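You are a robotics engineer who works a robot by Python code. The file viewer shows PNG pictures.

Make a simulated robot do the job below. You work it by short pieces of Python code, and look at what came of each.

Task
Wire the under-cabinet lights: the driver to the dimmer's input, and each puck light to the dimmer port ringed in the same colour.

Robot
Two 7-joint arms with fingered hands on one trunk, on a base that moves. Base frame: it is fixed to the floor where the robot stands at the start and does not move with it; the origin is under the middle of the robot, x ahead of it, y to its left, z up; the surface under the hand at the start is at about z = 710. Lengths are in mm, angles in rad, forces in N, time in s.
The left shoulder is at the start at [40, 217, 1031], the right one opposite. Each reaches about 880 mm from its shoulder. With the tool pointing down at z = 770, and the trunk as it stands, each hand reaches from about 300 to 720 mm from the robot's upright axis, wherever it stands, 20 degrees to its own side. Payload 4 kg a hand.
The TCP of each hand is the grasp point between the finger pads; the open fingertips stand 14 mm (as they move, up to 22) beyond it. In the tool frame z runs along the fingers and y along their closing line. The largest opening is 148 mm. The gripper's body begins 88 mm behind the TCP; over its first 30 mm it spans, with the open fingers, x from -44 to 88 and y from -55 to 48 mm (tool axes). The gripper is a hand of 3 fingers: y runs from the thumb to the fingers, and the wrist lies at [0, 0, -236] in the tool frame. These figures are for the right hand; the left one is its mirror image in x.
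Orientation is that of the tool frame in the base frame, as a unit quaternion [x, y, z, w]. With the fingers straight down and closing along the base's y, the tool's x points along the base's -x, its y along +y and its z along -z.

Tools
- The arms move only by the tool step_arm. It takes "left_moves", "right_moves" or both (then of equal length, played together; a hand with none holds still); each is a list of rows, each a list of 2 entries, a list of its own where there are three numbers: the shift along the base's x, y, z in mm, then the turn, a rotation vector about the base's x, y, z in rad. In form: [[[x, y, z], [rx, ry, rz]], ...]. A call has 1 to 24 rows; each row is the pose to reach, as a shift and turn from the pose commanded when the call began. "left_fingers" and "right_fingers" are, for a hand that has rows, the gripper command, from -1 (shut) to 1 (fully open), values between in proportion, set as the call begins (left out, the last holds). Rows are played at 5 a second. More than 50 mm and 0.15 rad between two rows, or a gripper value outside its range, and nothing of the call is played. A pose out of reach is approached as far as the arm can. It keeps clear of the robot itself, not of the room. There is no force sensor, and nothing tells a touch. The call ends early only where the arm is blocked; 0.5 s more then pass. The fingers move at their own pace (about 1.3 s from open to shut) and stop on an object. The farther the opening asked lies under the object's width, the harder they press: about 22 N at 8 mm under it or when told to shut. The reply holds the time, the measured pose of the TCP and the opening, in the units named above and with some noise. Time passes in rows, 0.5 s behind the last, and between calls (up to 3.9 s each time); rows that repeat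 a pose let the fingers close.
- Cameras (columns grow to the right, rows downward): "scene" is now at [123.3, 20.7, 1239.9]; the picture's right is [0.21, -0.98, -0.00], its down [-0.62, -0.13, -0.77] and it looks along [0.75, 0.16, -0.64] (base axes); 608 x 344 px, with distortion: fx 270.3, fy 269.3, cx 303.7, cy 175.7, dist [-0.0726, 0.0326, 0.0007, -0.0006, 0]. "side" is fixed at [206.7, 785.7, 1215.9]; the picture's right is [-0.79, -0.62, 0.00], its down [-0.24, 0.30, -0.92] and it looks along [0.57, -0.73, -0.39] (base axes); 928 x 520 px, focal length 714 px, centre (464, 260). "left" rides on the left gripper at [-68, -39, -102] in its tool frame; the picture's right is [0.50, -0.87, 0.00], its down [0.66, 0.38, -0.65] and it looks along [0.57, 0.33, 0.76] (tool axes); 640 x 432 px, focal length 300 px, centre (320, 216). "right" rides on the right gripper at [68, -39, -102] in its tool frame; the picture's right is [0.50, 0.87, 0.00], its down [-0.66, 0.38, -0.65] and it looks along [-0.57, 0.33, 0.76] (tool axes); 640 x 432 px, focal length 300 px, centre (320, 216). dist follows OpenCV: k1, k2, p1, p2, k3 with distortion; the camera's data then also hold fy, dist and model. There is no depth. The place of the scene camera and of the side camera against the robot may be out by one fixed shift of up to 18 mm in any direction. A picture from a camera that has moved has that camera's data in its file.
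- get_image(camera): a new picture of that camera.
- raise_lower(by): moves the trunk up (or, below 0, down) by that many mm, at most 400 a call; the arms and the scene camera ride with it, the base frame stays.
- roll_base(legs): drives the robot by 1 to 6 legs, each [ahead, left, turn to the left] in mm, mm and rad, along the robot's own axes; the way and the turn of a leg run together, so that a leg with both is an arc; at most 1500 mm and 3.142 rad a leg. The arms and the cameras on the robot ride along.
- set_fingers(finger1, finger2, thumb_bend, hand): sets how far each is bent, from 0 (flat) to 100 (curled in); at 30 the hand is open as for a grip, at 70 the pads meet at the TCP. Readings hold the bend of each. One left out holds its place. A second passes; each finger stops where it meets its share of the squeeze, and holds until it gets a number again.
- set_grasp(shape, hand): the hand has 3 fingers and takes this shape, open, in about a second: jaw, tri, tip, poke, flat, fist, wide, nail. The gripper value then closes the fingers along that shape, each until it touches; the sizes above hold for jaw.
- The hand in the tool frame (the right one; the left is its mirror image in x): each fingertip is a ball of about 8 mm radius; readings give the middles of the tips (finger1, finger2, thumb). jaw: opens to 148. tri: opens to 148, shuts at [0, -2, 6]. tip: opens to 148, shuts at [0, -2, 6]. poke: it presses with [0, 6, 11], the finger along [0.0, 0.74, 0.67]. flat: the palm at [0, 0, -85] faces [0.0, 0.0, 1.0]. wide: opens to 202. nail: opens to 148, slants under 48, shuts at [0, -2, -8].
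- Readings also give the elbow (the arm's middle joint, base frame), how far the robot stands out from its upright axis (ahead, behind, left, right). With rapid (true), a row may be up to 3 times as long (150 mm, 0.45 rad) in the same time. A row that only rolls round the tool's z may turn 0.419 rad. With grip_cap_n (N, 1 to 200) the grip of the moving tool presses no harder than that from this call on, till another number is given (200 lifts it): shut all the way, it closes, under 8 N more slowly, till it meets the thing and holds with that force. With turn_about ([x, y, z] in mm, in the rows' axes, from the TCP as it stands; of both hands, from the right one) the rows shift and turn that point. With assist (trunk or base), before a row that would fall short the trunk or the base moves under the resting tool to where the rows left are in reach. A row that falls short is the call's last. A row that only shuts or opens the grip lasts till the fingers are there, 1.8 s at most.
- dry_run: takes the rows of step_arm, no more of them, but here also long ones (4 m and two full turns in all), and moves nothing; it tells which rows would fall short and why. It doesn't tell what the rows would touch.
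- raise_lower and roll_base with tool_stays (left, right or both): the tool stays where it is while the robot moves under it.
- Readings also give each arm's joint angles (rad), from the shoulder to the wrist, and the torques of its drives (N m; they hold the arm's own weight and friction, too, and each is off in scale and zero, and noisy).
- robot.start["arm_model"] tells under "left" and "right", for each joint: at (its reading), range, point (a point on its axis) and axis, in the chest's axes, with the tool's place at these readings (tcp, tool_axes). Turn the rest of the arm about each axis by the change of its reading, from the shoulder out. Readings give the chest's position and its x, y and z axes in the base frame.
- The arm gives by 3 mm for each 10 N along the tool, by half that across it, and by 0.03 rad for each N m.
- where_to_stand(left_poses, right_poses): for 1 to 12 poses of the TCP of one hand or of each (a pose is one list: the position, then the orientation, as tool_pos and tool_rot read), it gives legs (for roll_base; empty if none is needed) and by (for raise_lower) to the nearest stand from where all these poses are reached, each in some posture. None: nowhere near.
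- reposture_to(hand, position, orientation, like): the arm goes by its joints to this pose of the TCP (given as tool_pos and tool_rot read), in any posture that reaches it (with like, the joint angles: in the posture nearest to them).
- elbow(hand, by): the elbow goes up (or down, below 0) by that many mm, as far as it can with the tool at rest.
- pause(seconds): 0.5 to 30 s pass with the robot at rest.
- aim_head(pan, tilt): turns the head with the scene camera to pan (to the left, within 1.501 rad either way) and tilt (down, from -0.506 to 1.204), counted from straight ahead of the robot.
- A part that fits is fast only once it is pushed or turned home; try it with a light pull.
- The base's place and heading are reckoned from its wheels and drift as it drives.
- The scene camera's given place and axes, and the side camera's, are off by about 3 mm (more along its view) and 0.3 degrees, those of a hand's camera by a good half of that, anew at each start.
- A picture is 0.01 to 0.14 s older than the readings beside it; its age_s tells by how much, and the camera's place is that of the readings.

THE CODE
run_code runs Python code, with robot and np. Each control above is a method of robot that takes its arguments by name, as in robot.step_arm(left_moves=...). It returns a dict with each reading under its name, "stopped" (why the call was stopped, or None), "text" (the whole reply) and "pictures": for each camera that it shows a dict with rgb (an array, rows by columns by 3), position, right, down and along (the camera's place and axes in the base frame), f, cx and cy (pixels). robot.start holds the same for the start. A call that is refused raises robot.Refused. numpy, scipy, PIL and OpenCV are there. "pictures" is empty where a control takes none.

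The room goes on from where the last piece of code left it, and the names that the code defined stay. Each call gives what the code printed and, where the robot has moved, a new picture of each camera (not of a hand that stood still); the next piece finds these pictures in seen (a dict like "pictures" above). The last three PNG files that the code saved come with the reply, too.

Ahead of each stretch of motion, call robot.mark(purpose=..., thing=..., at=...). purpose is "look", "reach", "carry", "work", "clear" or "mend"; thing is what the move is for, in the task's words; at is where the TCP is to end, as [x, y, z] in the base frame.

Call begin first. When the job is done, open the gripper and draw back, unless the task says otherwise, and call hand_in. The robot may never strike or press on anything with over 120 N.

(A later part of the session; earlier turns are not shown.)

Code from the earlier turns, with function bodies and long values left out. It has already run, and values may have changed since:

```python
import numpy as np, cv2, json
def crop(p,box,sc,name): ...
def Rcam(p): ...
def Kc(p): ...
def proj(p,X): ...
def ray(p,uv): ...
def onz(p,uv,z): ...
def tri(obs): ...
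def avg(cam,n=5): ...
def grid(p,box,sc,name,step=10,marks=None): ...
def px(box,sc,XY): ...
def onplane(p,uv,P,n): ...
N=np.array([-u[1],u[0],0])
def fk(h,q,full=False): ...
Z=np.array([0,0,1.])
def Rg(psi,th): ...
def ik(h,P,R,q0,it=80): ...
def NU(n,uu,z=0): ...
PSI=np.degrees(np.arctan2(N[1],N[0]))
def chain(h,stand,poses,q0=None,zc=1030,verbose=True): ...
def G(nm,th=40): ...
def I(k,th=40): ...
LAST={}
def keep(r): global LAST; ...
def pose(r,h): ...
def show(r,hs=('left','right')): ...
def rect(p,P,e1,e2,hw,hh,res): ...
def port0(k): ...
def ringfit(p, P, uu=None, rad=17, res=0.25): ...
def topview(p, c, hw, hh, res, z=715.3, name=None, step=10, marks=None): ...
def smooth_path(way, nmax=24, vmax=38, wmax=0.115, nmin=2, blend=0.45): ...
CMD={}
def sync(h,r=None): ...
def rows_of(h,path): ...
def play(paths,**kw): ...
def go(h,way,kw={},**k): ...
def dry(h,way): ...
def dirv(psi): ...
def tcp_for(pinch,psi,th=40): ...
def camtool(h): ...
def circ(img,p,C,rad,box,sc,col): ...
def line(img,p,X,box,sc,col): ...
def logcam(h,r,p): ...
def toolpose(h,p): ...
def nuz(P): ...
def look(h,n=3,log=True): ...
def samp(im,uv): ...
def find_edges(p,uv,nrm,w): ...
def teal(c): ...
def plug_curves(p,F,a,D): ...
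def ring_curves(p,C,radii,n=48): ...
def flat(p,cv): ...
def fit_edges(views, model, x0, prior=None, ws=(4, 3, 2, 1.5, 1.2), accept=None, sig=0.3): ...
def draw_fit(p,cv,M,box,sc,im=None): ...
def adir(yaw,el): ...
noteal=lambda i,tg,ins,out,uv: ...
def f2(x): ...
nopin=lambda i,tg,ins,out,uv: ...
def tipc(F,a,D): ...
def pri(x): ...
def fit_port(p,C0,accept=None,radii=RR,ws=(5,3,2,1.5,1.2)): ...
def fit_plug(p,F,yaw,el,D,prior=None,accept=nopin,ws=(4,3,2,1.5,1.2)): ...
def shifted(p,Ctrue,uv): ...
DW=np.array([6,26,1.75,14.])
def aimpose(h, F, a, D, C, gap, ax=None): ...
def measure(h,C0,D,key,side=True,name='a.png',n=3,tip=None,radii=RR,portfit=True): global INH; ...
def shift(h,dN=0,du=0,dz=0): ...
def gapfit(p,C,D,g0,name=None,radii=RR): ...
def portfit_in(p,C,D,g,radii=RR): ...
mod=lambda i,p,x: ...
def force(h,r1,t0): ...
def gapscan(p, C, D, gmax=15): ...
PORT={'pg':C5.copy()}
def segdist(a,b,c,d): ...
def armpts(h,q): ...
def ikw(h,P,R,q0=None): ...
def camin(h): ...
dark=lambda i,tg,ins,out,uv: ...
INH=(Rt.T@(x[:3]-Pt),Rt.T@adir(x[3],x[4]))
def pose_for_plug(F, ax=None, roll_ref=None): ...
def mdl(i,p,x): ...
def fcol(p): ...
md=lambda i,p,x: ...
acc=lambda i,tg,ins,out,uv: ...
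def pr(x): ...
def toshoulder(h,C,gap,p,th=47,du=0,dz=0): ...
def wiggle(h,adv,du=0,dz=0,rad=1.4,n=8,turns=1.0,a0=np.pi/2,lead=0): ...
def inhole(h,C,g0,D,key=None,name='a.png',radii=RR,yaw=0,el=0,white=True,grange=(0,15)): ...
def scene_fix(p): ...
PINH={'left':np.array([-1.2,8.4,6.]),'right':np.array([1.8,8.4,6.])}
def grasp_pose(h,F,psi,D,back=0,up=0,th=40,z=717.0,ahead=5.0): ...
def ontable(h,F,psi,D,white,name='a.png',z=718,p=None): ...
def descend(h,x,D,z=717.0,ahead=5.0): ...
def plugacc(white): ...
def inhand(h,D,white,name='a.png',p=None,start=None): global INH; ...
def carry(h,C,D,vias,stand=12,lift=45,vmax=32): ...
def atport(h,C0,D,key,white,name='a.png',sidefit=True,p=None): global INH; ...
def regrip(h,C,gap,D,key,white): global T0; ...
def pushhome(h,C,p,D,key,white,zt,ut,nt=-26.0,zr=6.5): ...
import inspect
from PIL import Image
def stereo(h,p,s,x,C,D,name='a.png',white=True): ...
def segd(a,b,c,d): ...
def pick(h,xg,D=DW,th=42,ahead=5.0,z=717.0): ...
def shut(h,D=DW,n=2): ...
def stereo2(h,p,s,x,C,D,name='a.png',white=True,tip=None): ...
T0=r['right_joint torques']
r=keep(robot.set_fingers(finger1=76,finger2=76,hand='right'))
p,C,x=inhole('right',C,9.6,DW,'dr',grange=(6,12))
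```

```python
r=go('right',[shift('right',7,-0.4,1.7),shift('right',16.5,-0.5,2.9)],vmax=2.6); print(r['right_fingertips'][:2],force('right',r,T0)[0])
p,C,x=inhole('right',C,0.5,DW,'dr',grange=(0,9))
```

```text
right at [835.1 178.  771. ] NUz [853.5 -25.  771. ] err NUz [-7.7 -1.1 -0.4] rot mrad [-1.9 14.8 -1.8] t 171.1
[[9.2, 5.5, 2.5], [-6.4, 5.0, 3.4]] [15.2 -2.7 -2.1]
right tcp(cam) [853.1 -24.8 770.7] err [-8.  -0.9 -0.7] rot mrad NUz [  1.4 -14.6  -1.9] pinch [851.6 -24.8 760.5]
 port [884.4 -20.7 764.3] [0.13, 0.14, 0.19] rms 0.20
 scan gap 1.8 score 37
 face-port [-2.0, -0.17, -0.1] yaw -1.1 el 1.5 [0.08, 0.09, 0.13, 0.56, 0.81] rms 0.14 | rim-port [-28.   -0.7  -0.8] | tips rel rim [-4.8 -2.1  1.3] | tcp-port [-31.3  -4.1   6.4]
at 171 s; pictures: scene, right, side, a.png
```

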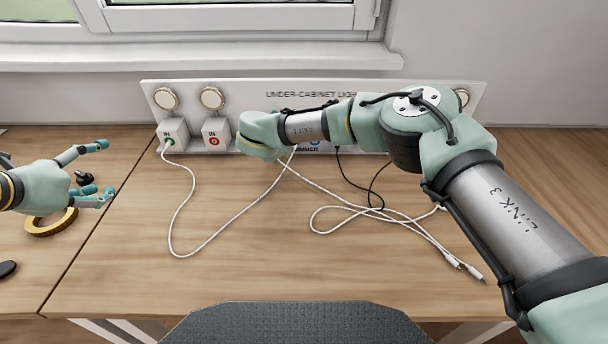

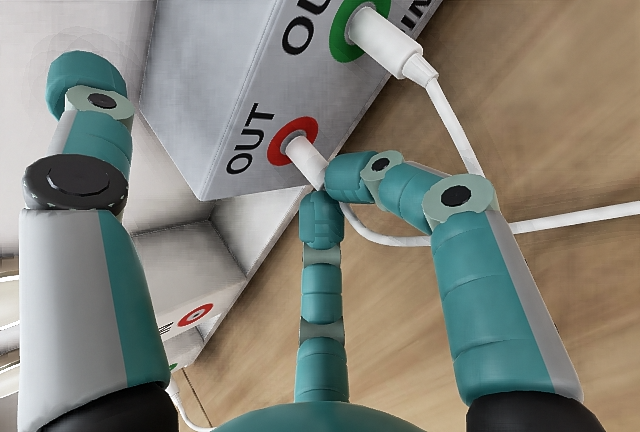

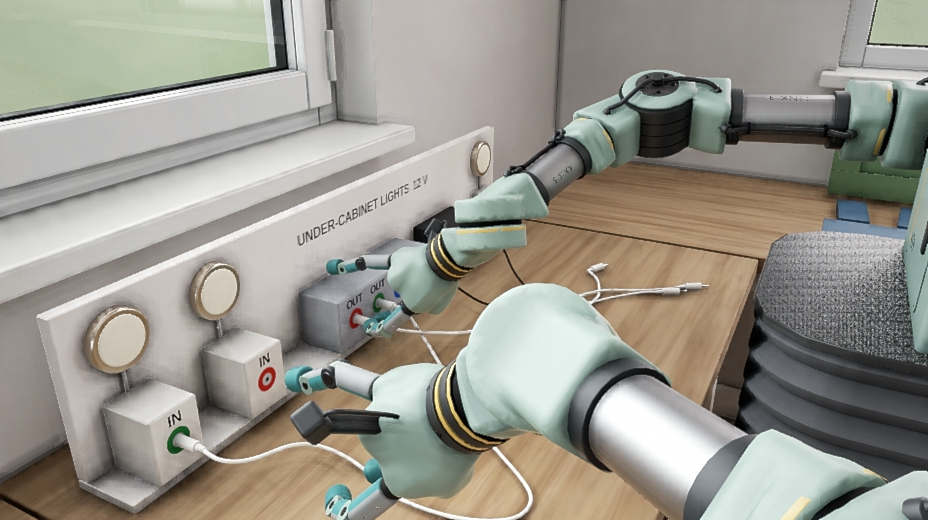

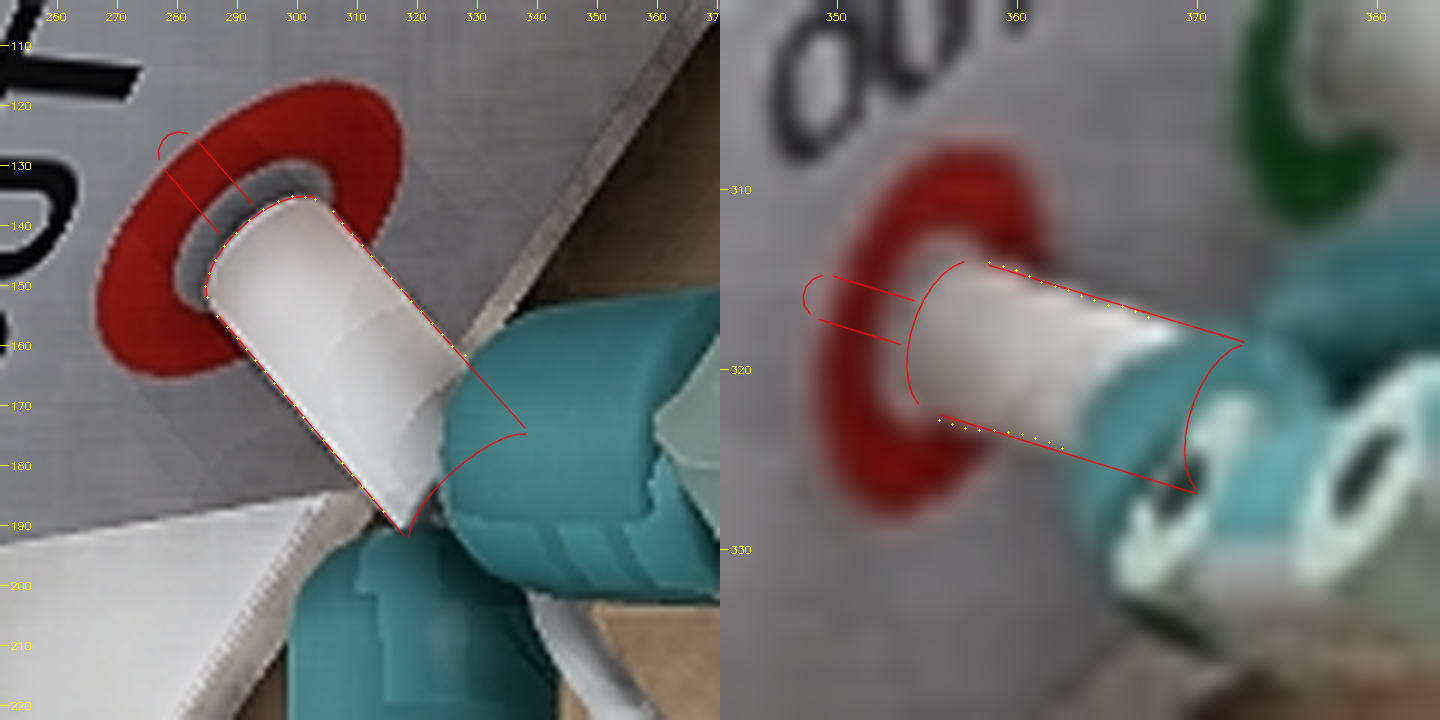

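```python
r=play({'right':[shift('right',0,1.0,0.8),shift('right',0.5,2.0,1.5),shift('right',1.5,2.2,1.7),shift('right',2.5,2.2,1.7)]}); print(r['right_fingertips'][:2],force('right',r,T0)[0])
p,C,x=inhole('right',C,0.5,DW,'dr',grange=(0,3))
```

```text
right at [836.4 178.  771.7] NUz [854.8 -24.8 771.7] err NUz [-8.9 -3.1 -1.4] rot mrad [ 0.7 16.4  2.5] t 172.1
[[8.9, 6.5, 4.0], [-8.1, 5.7, 3.9]] [16.7 -1.  -2. ]
right tcp(cam) [855.4 -24.6 772.2] err [-8.3 -2.9 -0.8] rot mrad NUz [  3.1 -13.5   1.3] pinch [853.9 -24.6 762. ]
 port [885.  -21.1 764.7] [0.13, 0.14, 0.19] rms 0.14
 scan gap 0.2 score 34
 face-port [-0.26, -0.14, 0.15] yaw -1.0 el 0.9 [0.08, 0.1, 0.14, 0.58, 0.85] rms 0.15 | rim-port [-26.3  -0.6  -0.2] | tips rel rim [-4.8 -2.5  0.6] | tcp-port [-29.7  -3.5   7.5]
at 172 s; pictures: scene, side, a.png
```

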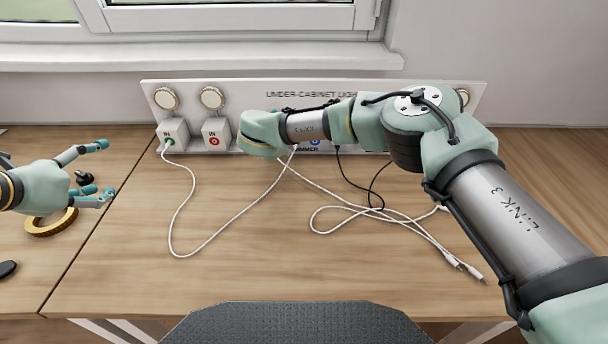

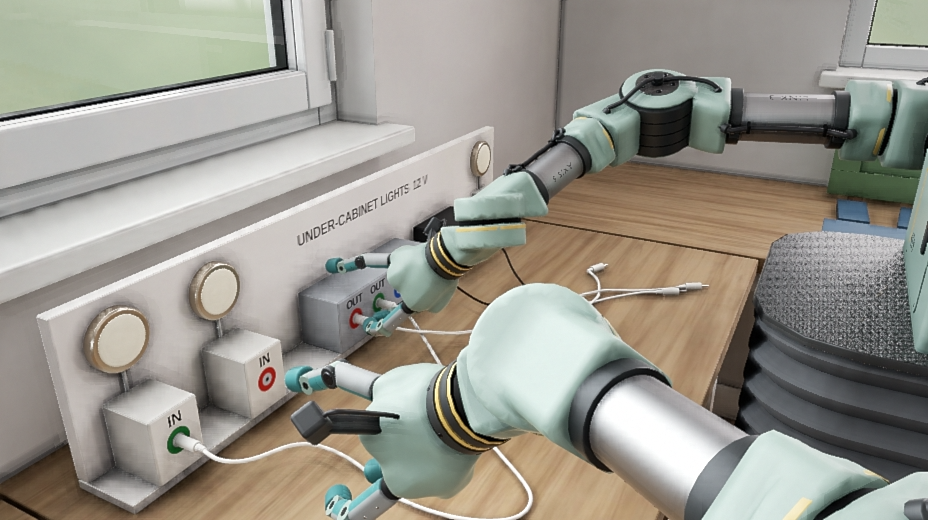

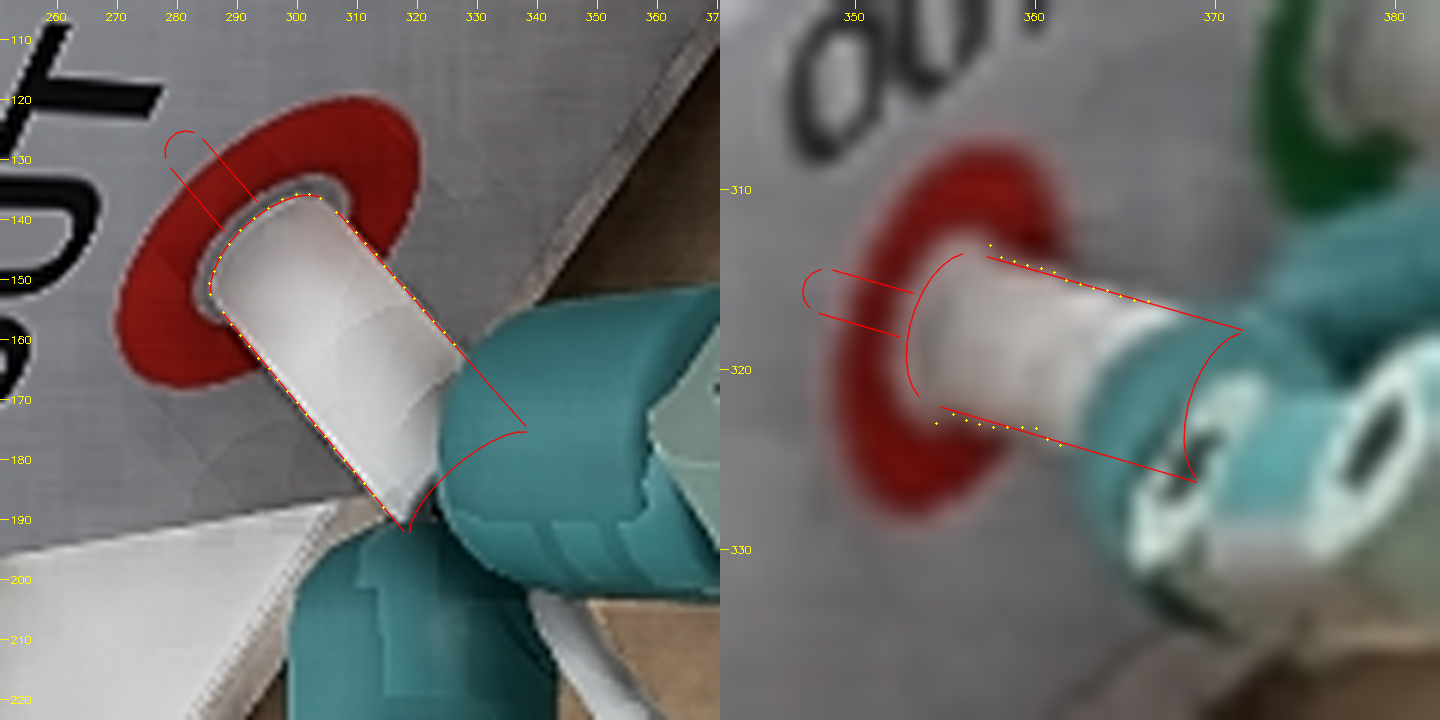

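```python
robot.mark(purpose='clear',thing="plug in the dimmer's red port",at=(CMD['right'][0]+NU(-10,0,50)).tolist())
r=keep(robot.set_fingers(finger1=63.5,finger2=63.5,hand='right'))
p,C,x=inhole('right',C,0.4,DW,'dr',grange=(0,2))
PORT['dr']=C.copy()
ps=scene_fix(avg('scene',8))
topview(ps,(610,280),240,140,0.35,z=714,name='b.png',step=20)
s=avg('side',8); grid(s,(560,250,720,320),8,'c.png');
```

```text
right tcp(cam) [863.5 -21.2 772.5] err [-0.1  0.5 -0.6] rot mrad NUz [ 2.7 -2.1 -3. ] pinch [862.2 -21.2 762.2]
 port [885.1 -21.2 764.1] [0.11, 0.15, 0.19] rms 0.13
 scan gap 0.4 score 27
 face-port [-0.29, 0.07, 0.17] yaw 0.4 el 0.5 [0.07, 0.1, 0.13, 0.36, 0.53] rms 0.13 | rim-port [-26.3   0.2  -0.1] | tips rel rim [ 1.  -0.8 -3.1] | tcp-port [-21.6  -0.    8.3]
at 174 s; pictures: scene, right, side, a.png, b.png, c.png
```

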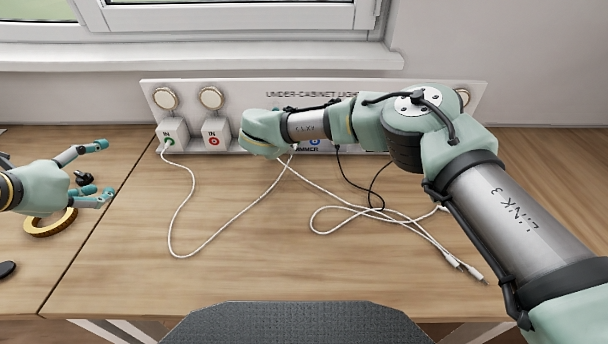

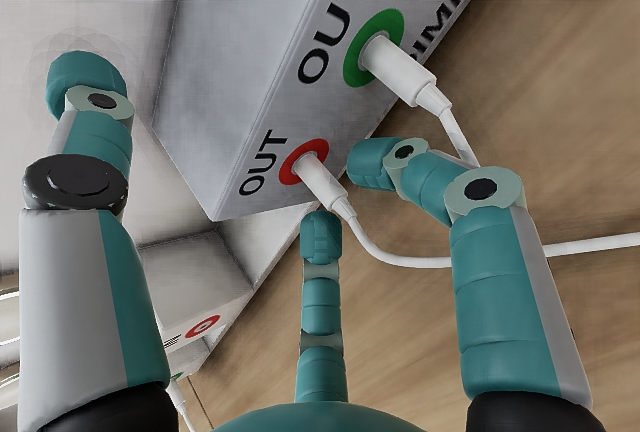

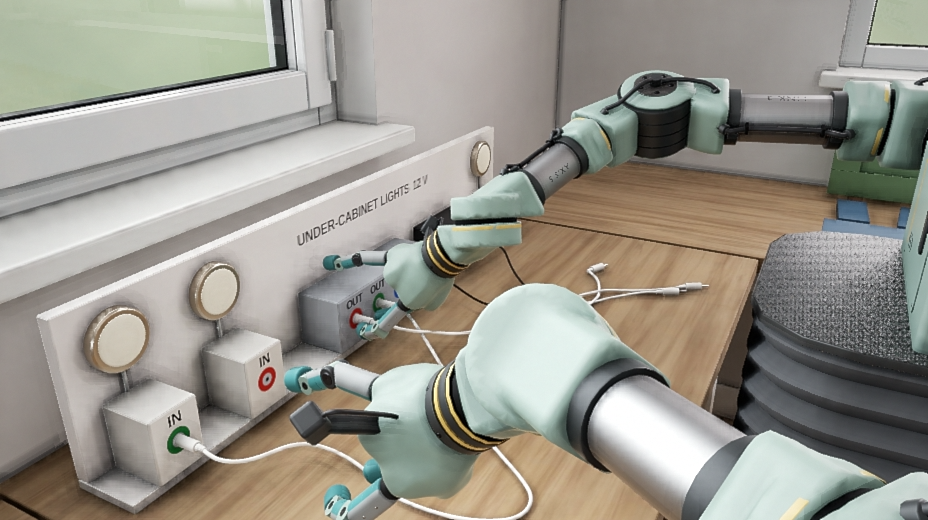

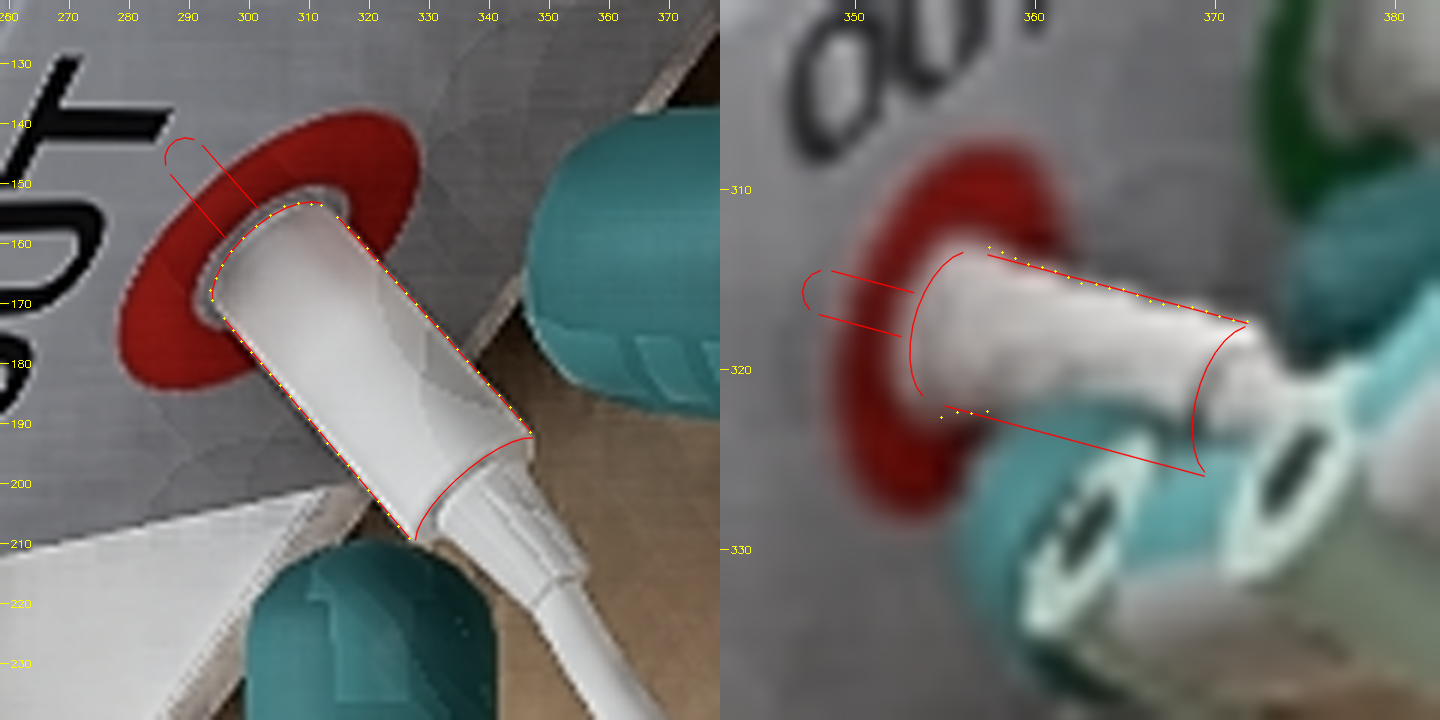

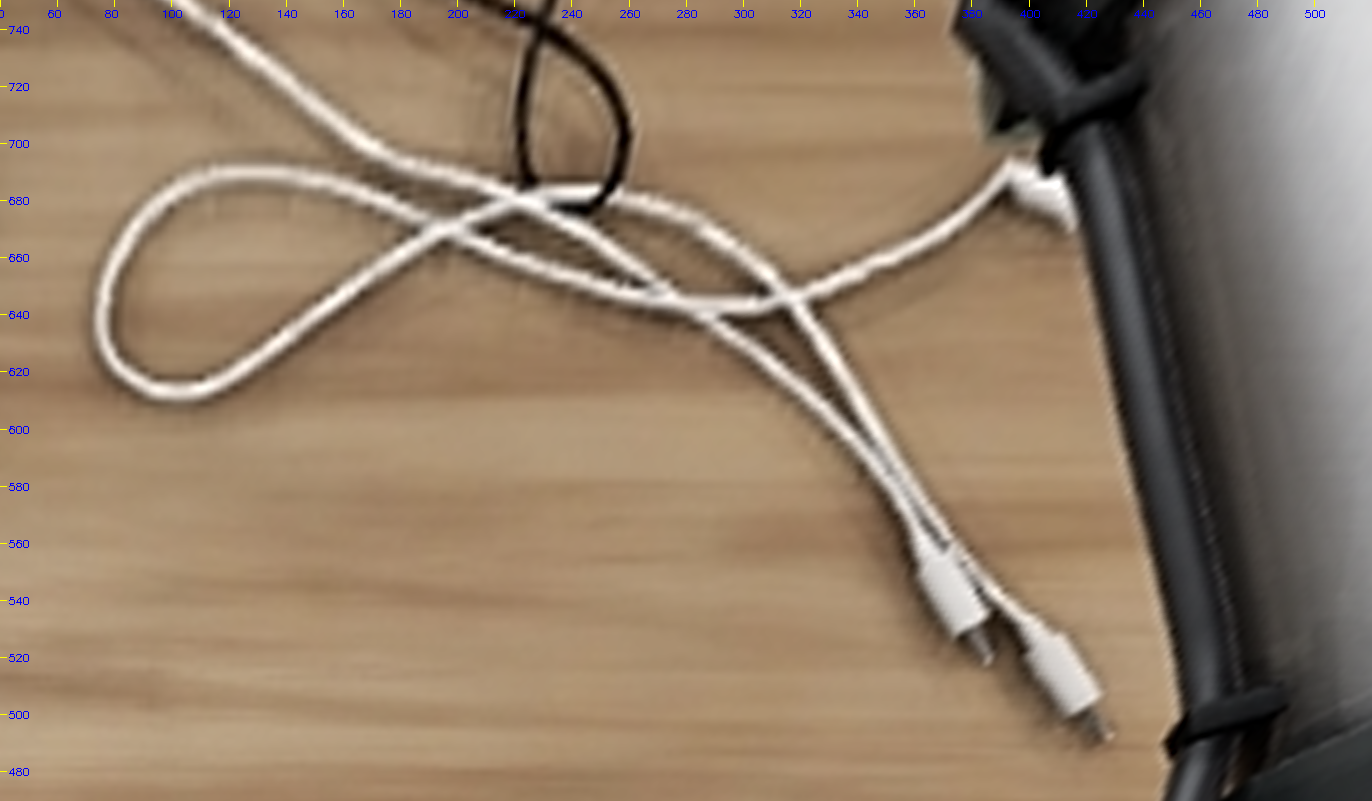

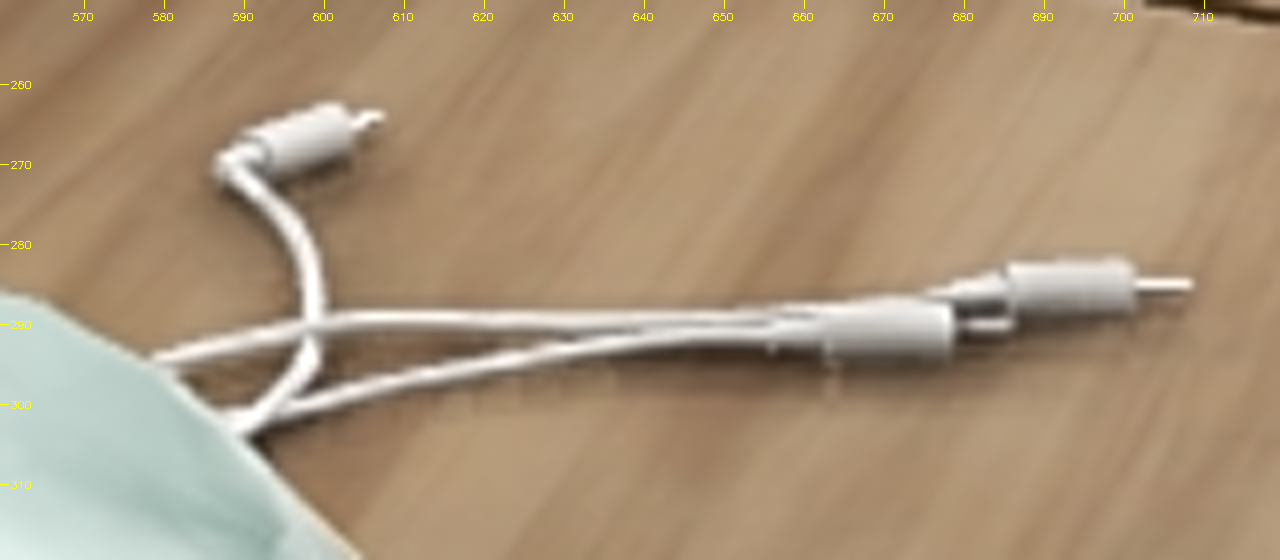

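```python
FB1=NU(499.5,410.6,717); psB1=-128
pre=grasp_pose('right',FB1,psB1,DW,30,35,th=42)
robot.mark(purpose='reach',thing="plug of the long cable, for the blue puck light",at=grasp_pose('right',FB1,psB1,DW,th=42)[0].tolist())
way=[shift('right',-8,0,55),tcp_for(NU(735,130,850),-25,45),tcp_for(NU(600,320,820),-100,42),pre]
pth=smooth_path([CMD['right']]+way,vmax=40,wmax=0.14); print(len(pth))
r=play({'right':pth})
p=look('right',4)
xg=ontable('right',FB1,psB1,DW,True,p=p)
topview(p,(540,370),90,90,0.25,z=717,step=10,name='b.png');
```

```text
21
right at [ 595.8 -278.6  761.7] NUz [536.  381.1 761.7] err NUz [-1.1  1.6 -0.4] rot mrad [-3.6 -2.1  0.9] t 178.3
right tcp(cam) [535.8 381.5 761.7] err [-1.4  2.  -0.3] rot mrad NUz [-4.2  0.4  1.3] pinch [537.4 380.1 751.7]
 plug [502.2 408.2 717.2] [-135.93, 0.06] [0.08, 0.33, 0.43, 0.47, 0.66] rms 0.15 n 52
at 178 s; pictures: scene, right, side, a.png, b.png
```

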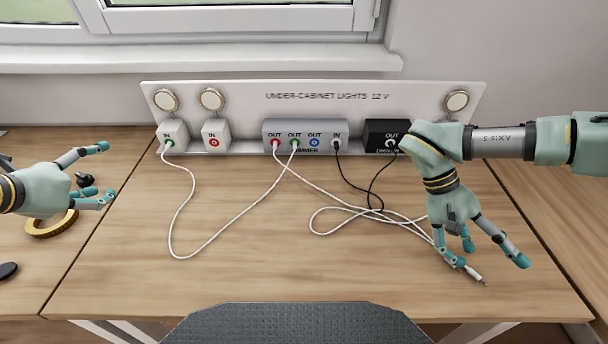

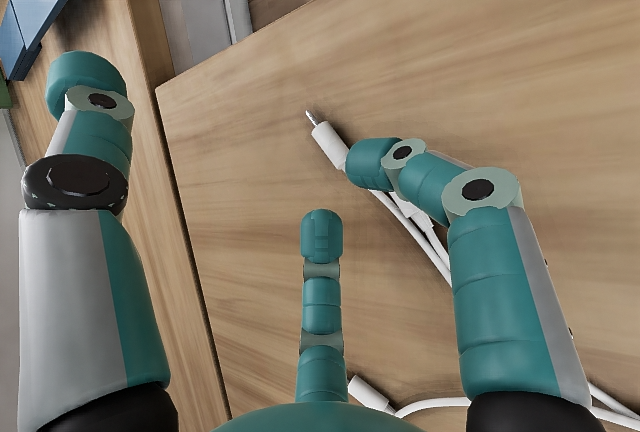

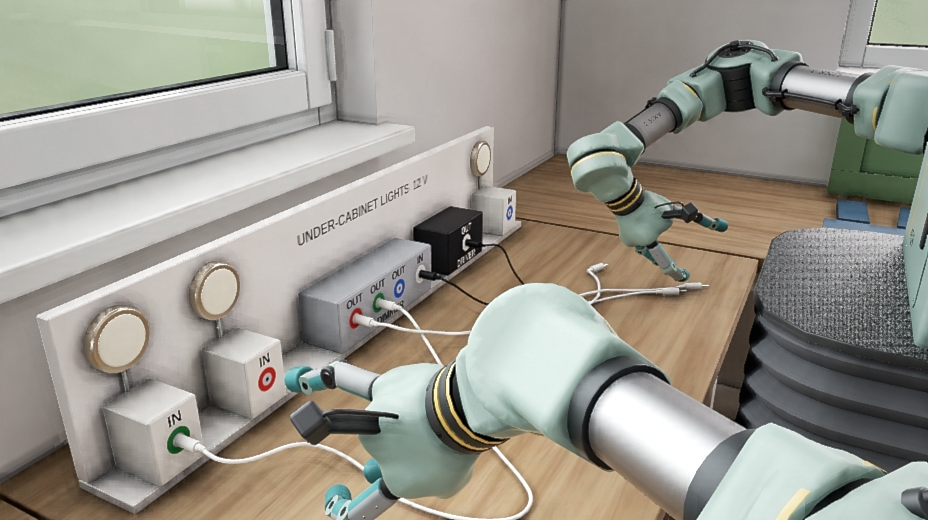

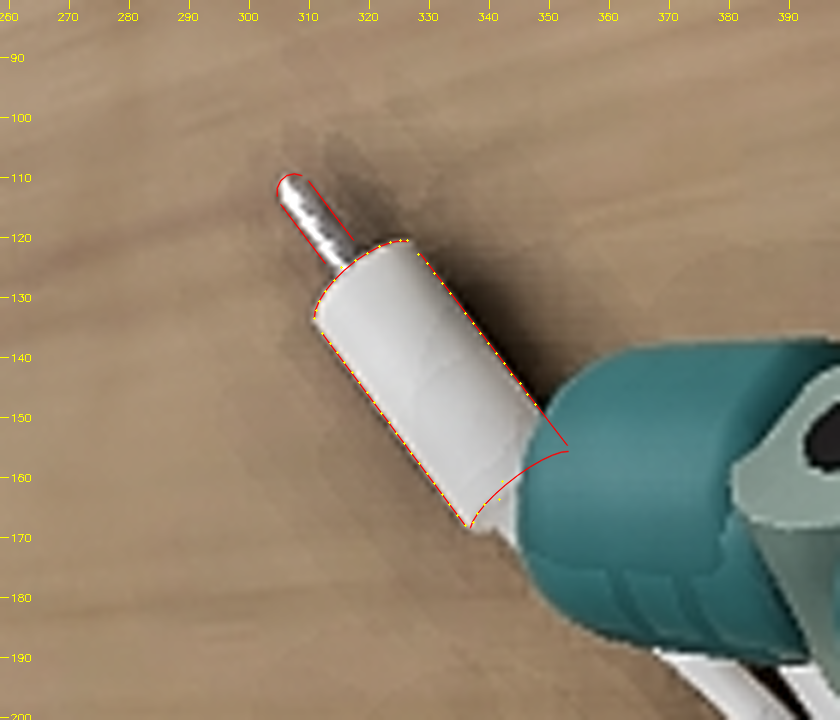

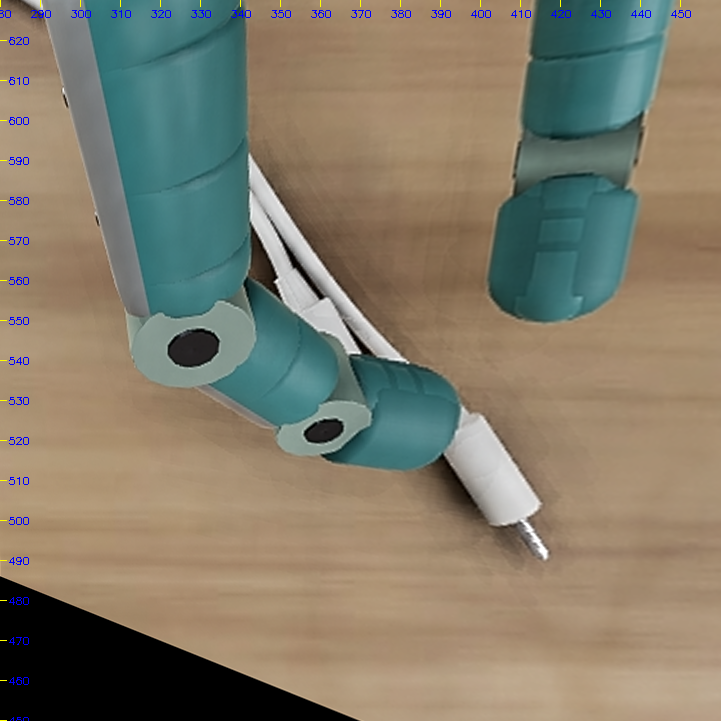

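```python
h='right'
r=go(h,[grasp_pose(h,xg[:3],xg[3],DW,-1,17,th=42,ahead=8),grasp_pose(h,xg[:3],xg[3],DW,th=42,ahead=8)],vmax=15)
p=look(h,2); Pt,Rt=toolpose(h,p); d=dirv(xg[3]); l=dirv(xg[3]+90); pin=Pt+Rt@PINH[h]-xg[:3]; e=(pin@d,pin@l,pin[2]); print(e)
if abs(e[0]+18)<2.6 and abs(e[1])<3 and e[2]<2.5: p,x,M=shut('right')
```

```text
right at [ 580.8 -301.4  729. ] NUz [517.2 400.9 729. ] err NUz [ 0.9 -0.1  1.9] rot mrad [-1.5 -2.4 -2.9] t 180.1
right tcp(cam) [516.  401.5 728.5] err [-0.3  0.6  1.4] rot mrad NUz [-2.4  1.1 -3.7] pinch [517.8 400.3 718.4]
(np.float64(-17.437320690659202), np.float64(0.3313818941329169), np.float64(1.2445224224021558))
[[13.6, 6.8, 4.5], [-9.6, 4.4, 3.1]] [67.0, 70.0, 30.0]
[[11.4, 3.8, 3.3], [-10.0, 0.0, 0.8]] [69.0, 71.0, 30.0]
right tcp(cam) [515.9 402.1 726.6] err [-0.4  1.1 -0.5] rot mrad NUz [-3.5  0.8 -1.2] pinch [517.7 400.9 716.5]
 plug [499.5 407.3 723.8] dyaw -2.4 del 2.6 [0.1, 0.39, 0.41, 0.83, 1.19] rms 0.32 inhand [  4.7 -10.4  13.1] tips behind face 16.6 above 1.4 col 310.5
at 183 s; pictures: scene, right, side, a.png
```

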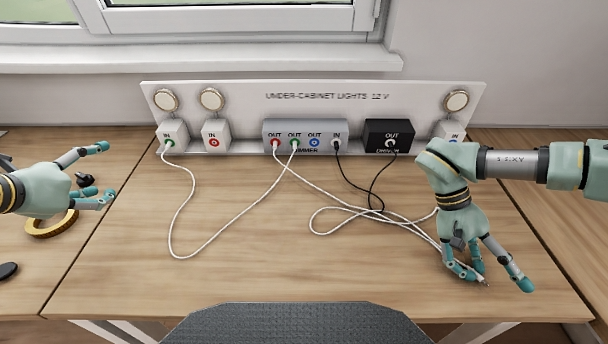

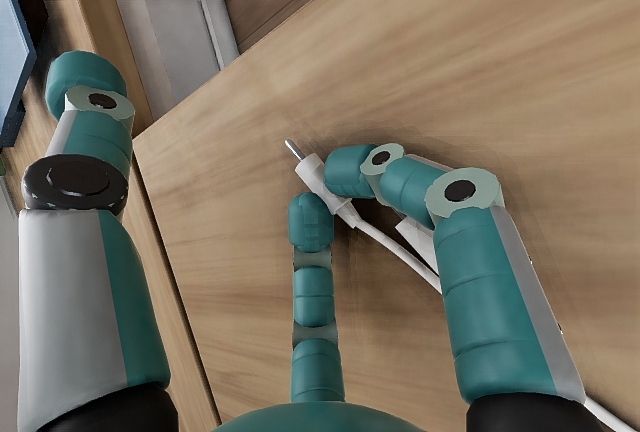

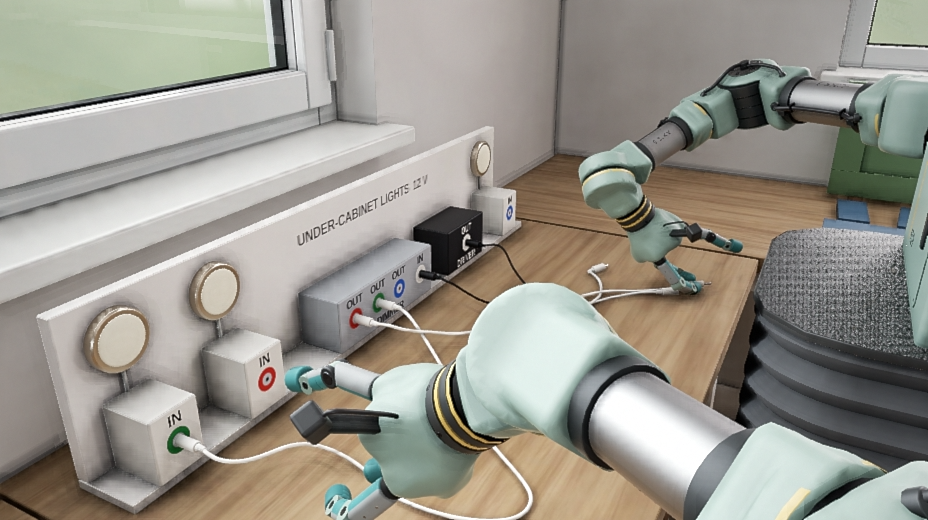

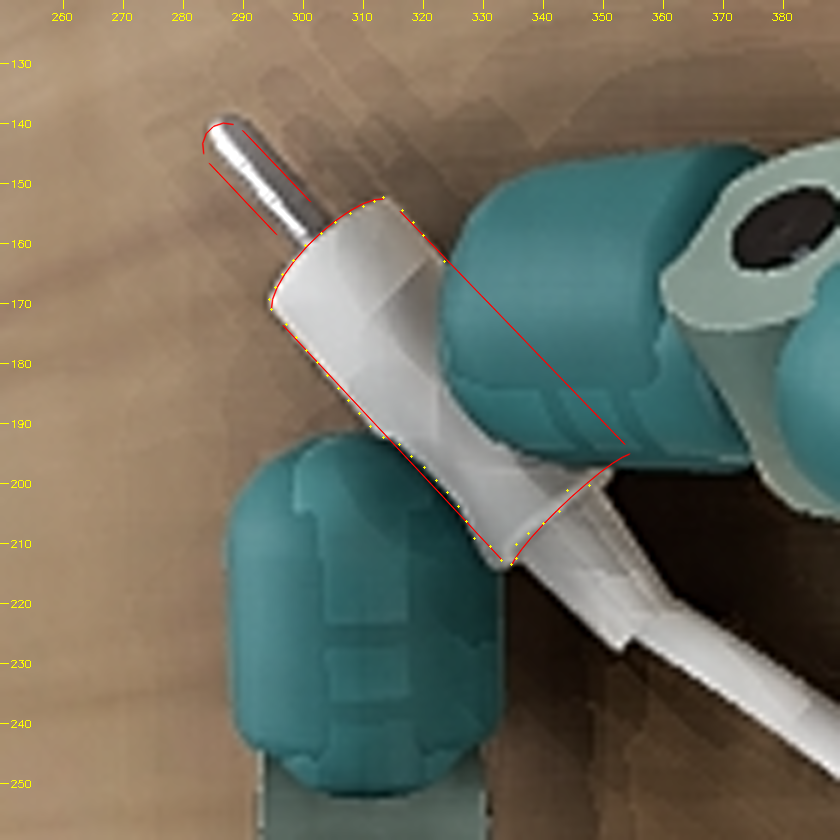

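```python
Cb=NU(883,486,764)
vias=[tcp_for(NU(600,445,850),-80,42),tcp_for(NU(725,492,825),-10,42)]
pth=carry('right',Cb,DW,vias,lift=55,vmax=34); print(len(pth))
idx=np.linspace(0,len(pth)-1,min(len(pth),24)).round().astype(int)
rr=robot.dry_run(right_moves=rows_of('right',[pth[i] for i in idx])); print(rr['text'])
if 'every row is in reach' in rr['text']:
    robot.mark(purpose='carry',thing="plug of the long cable to the blue puck light's socket",at=pth[-1][0].tolist())
    r=play({'right':pth})
    p,s,x,C=atport('right',Cb,DW,'pb',True,name='b.png')
    x3,Cn=stereo2('right',p,s,x,C,DW)
    ps=scene_fix(avg('scene',6))
    topview(ps,(680,250),320,220,0.55,z=714,step=50,name='c.png')
```

```text
26
every row is in reach
right fingertips at the last pose, as now bent (base frame): [[914.0, -334.0, 763.0], [912.0, -313.0, 767.0], [984.0, -307.0, 817.0]]
right at [ 914.  -323.6  765.5] NUz [841.  482.6 765.5] err NUz [ 0.3  0.6 -2.7] rot mrad [ 3.7  2.2 -2.4] t 189.5
right tcp(cam) [839.2 482.5 767.1] err [-1.4  0.5 -1.1] rot mrad NUz [ 2.4 -1.4 -2.4] pinch [836.2 482.6 757.2]
 plug [855.8 486.5 762.3] dyaw -3.5 del 6.7 [0.15, 0.2, 0.26, 0.81, 1.21] rms 0.17 inhand [  4.6 -10.2  13.7] tips behind face 16.8 above 3.4 col 313.5
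Traceback (most recent call last):
  File "code117", line 10, in <module>
    p,s,x,C=atport('right',Cb,DW,'pb',True,name='b.png')
            ~~~~~~^^^^^^^^^^^^^^^^^^^^^^^^^^^^^^^^^^^^^^
  File "code66", line 34, in atport
    C1_,_,_=ringfit(p,C0,res=0.4); xc,sdc,Mc,rmc=fit_port(p,C1_,accept=acc); C=xc[:3]
                                                 ~~~~~~~~^^^^^^^^^^^^^^^^^^
  File "code19", line 13, in fit_port
    x,sd,M,rms=fit_edges([p],lambda i,p,x:ring_curves(p,x[:3],[radii[0]+x[3],radii[1]-x[3]]),np.r_[C0,0],prior=lambda x:[x[3]/0.1],ws=ws,accept=accept)
               ~~~~~~~~~^^^^^^^^^^^^^^^^^^^^^^^^^^^^^^^^^^^^^^^^^^^^^^^^^^^^^^^^^^^^^^^^^^^^^^^^^^^^^^^^^^^^^^^^^^^^^^^^^^^^^^^^^^^^^^^^^^^^^^^^^^^^^^^
  File "code18", line 50, in fit_edges
    o=least_squares(res,x,method='lm',diff_step=None); x=o.x
ValueError: Method 'lm' doesn't work when the number of residuals is less than the number of variables.
at 190 s; pictures: scene, right, side
```

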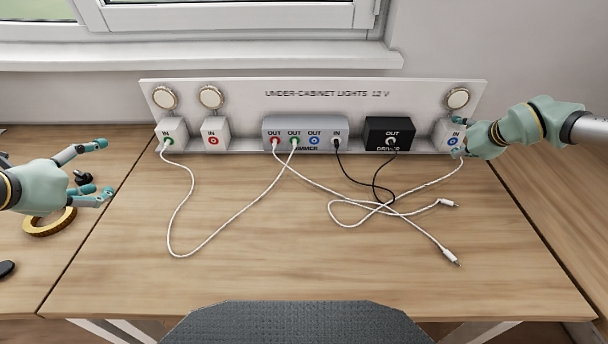

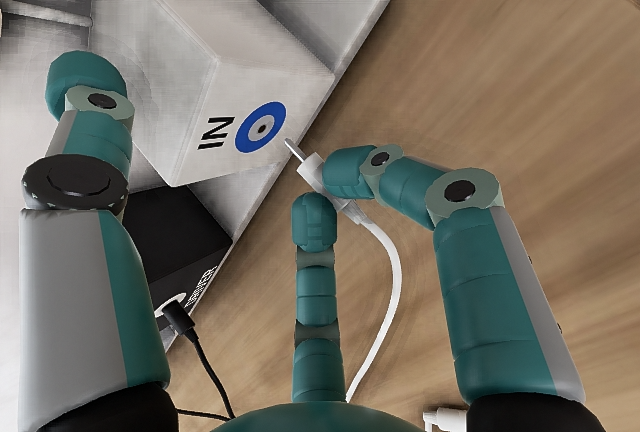

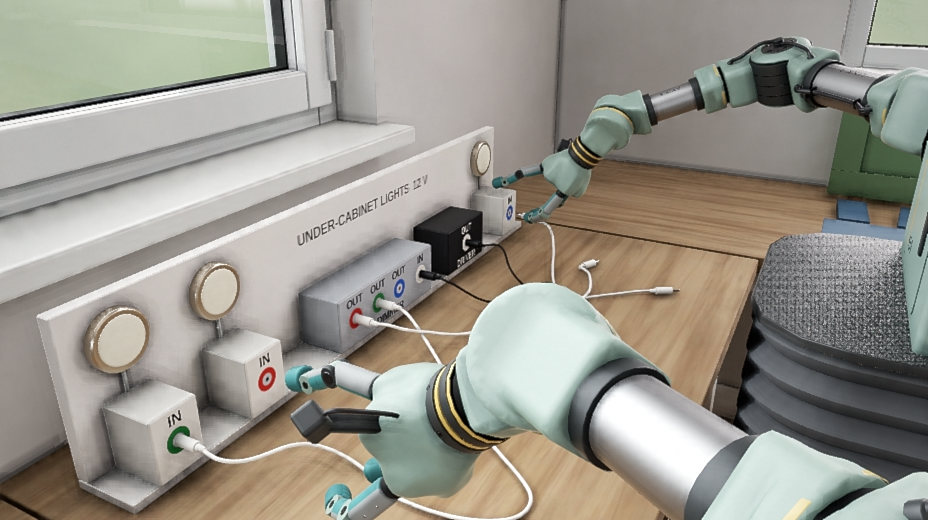

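```python
im=p['rgb'] if 0 else avg('right',2)['rgb']; print(im[140,245],im[112,272],im[170,345],im[220,315],im[300,490])
src=inspect.getsource(atport).replace("if key not in('pg','dg')","if key not in('pg','dg','pb','db')")
exec(src)
p,s,x,C=atport('right',Cb,DW,'pb',True,name='b.png')
x3,Cn=stereo2('right',p,s,x,C,DW)
ps=scene_fix(avg('scene',6))
topview(ps,(680,250),320,220,0.55,z=714,step=50,name='c.png');
```

```text
[ 25  61 140] [ 26  62 140] [ 60 108 112] [ 55 102 105] [44 82 82]
right tcp(cam) [839.2 482.8 767.1] err [-1.5  0.8 -1.1] rot mrad NUz [ 2.4 -1.2 -3. ] pinch [836.1 482.9 757.2]
 plug [856.  487.1 761.8] dyaw -2.1 del 3.4 [0.12, 0.19, 0.28, 0.89, 1.3] rms 0.14 inhand [  5.  -10.   14.3] tips behind face 16.8 above 4.9 col 314.0
 port [882.4 483.6 764.8] [0.11, 0.15, 0.21, 0.02] rms 0.12 | mono tip-port [-12.68, 4.88, -0.51] yaw -5.8 el 10.1
 stereo2 tip-port [-12.92, 5.15, -0.01] yaw -6.0 el 10.7 delta 0.6 scale 0.008 [0.1, 0.2, 0.3, 0.78, 1.13, 0.5, 0.01] rms 0.13 [33, 9]
at 192 s; pictures: b.png, a.png, c.png
```

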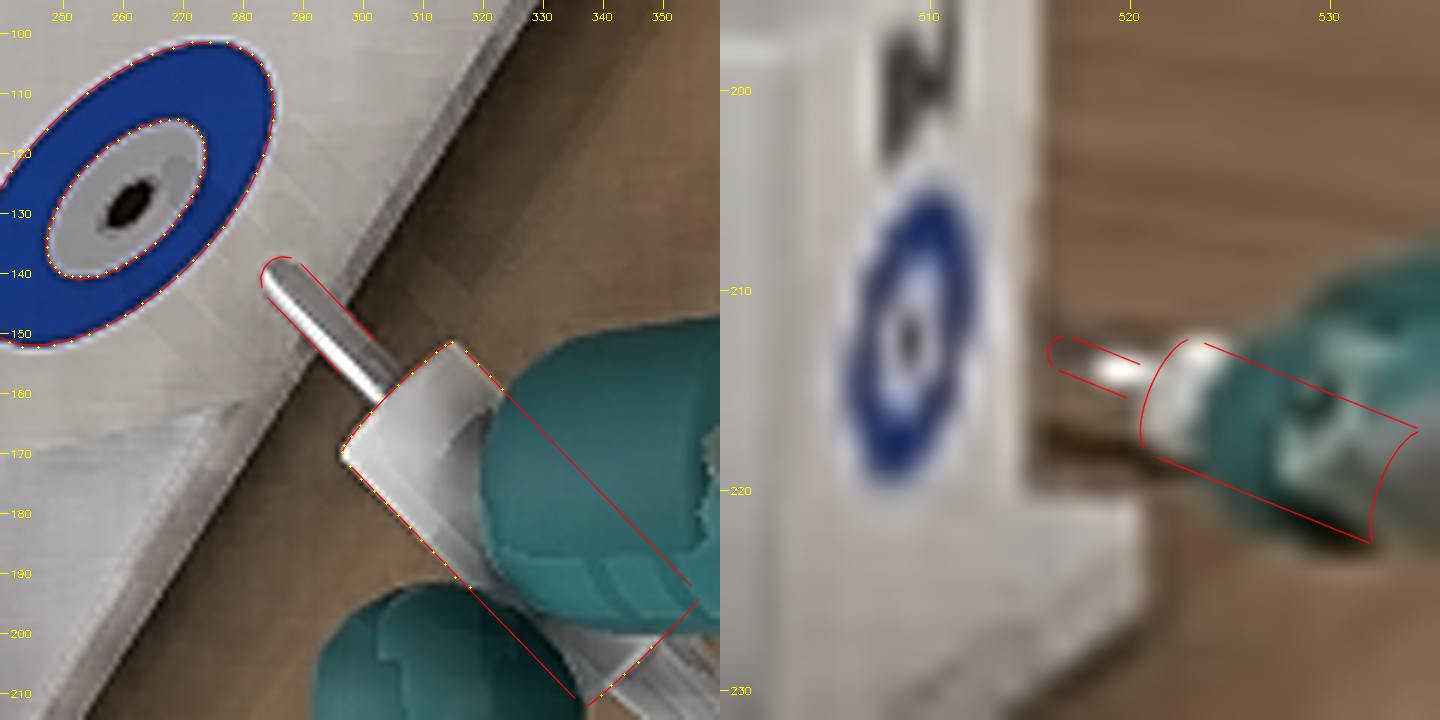

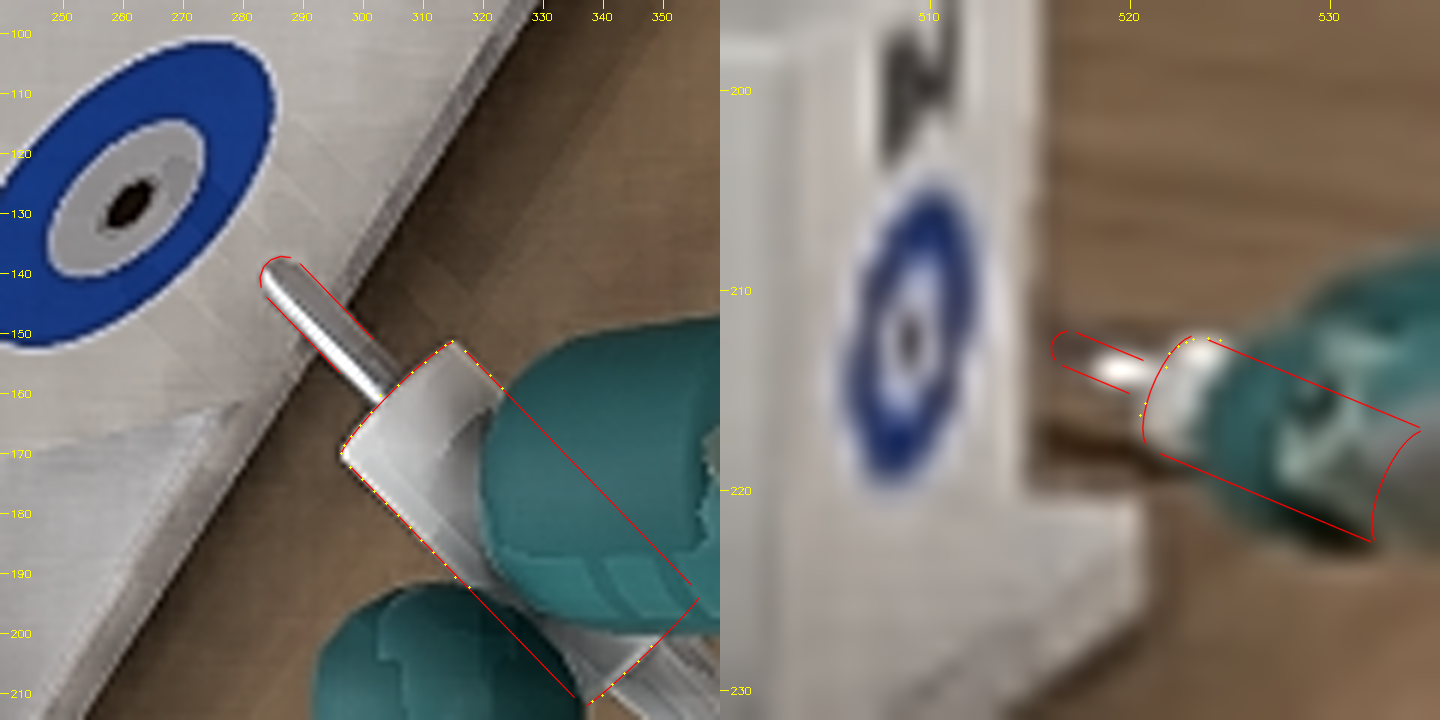

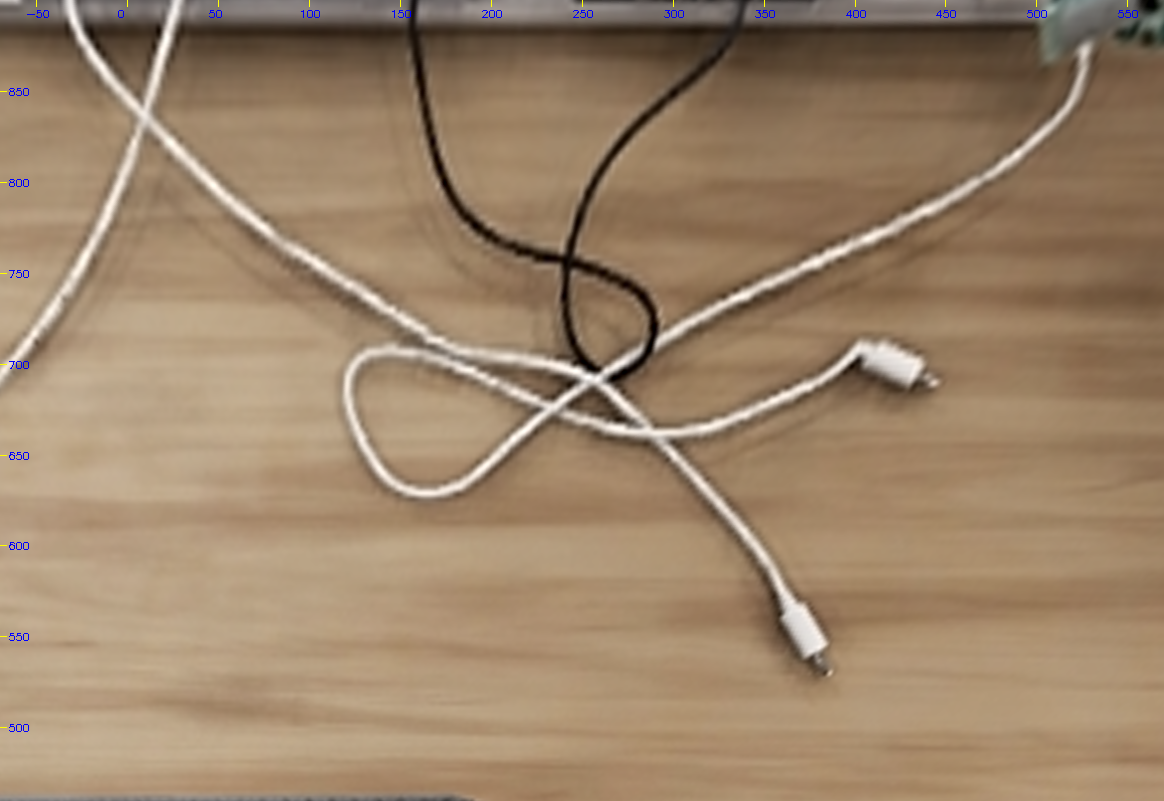

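```python
p0=seen['right']; 
p1=avg('right',4)
a_=grid(p0,(270,125,390,245),6,None); b_=grid(p1,(270,125,390,245),6,None)
Image.fromarray(np.hstack([a_,b_])).save('b.png')
for k in range(3): p_,x,M=inhand('right',DW,True,start=INH,p=p1)
print(x[3]-PSI,x[4], LAST['right_fingertips'])
```

```text
plug [856.  487.1 761.9] dyaw -0.1 del 0.0 [0.12, 0.19, 0.28, 0.9, 1.29] rms 0.13 inhand [  5.  -10.1  14.2] tips behind face 16.8 above 4.9 col 314.0
 plug [856.  487.1 761.8] dyaw -0.1 del 0.3 [0.11, 0.19, 0.28, 0.87, 1.27] rms 0.12 inhand [  5.  -10.1  14.3] tips behind face 16.8 above 5.0 col 314.0
 plug [856.  487.1 761.9] dyaw 0.1 del -0.1 [0.12, 0.19, 0.29, 0.88, 1.28] rms 0.13 inhand [  5.  -10.1  14.2] tips behind face 16.8 above 4.9 col 314.0
-5.934629243904442 10.266271060043394 [[11.4, 3.8, 3.3], [-8.8, 0.9, 1.4], [0.7, -87.3, 4.4]]
at 192 s; pictures: b.png, a.png
```

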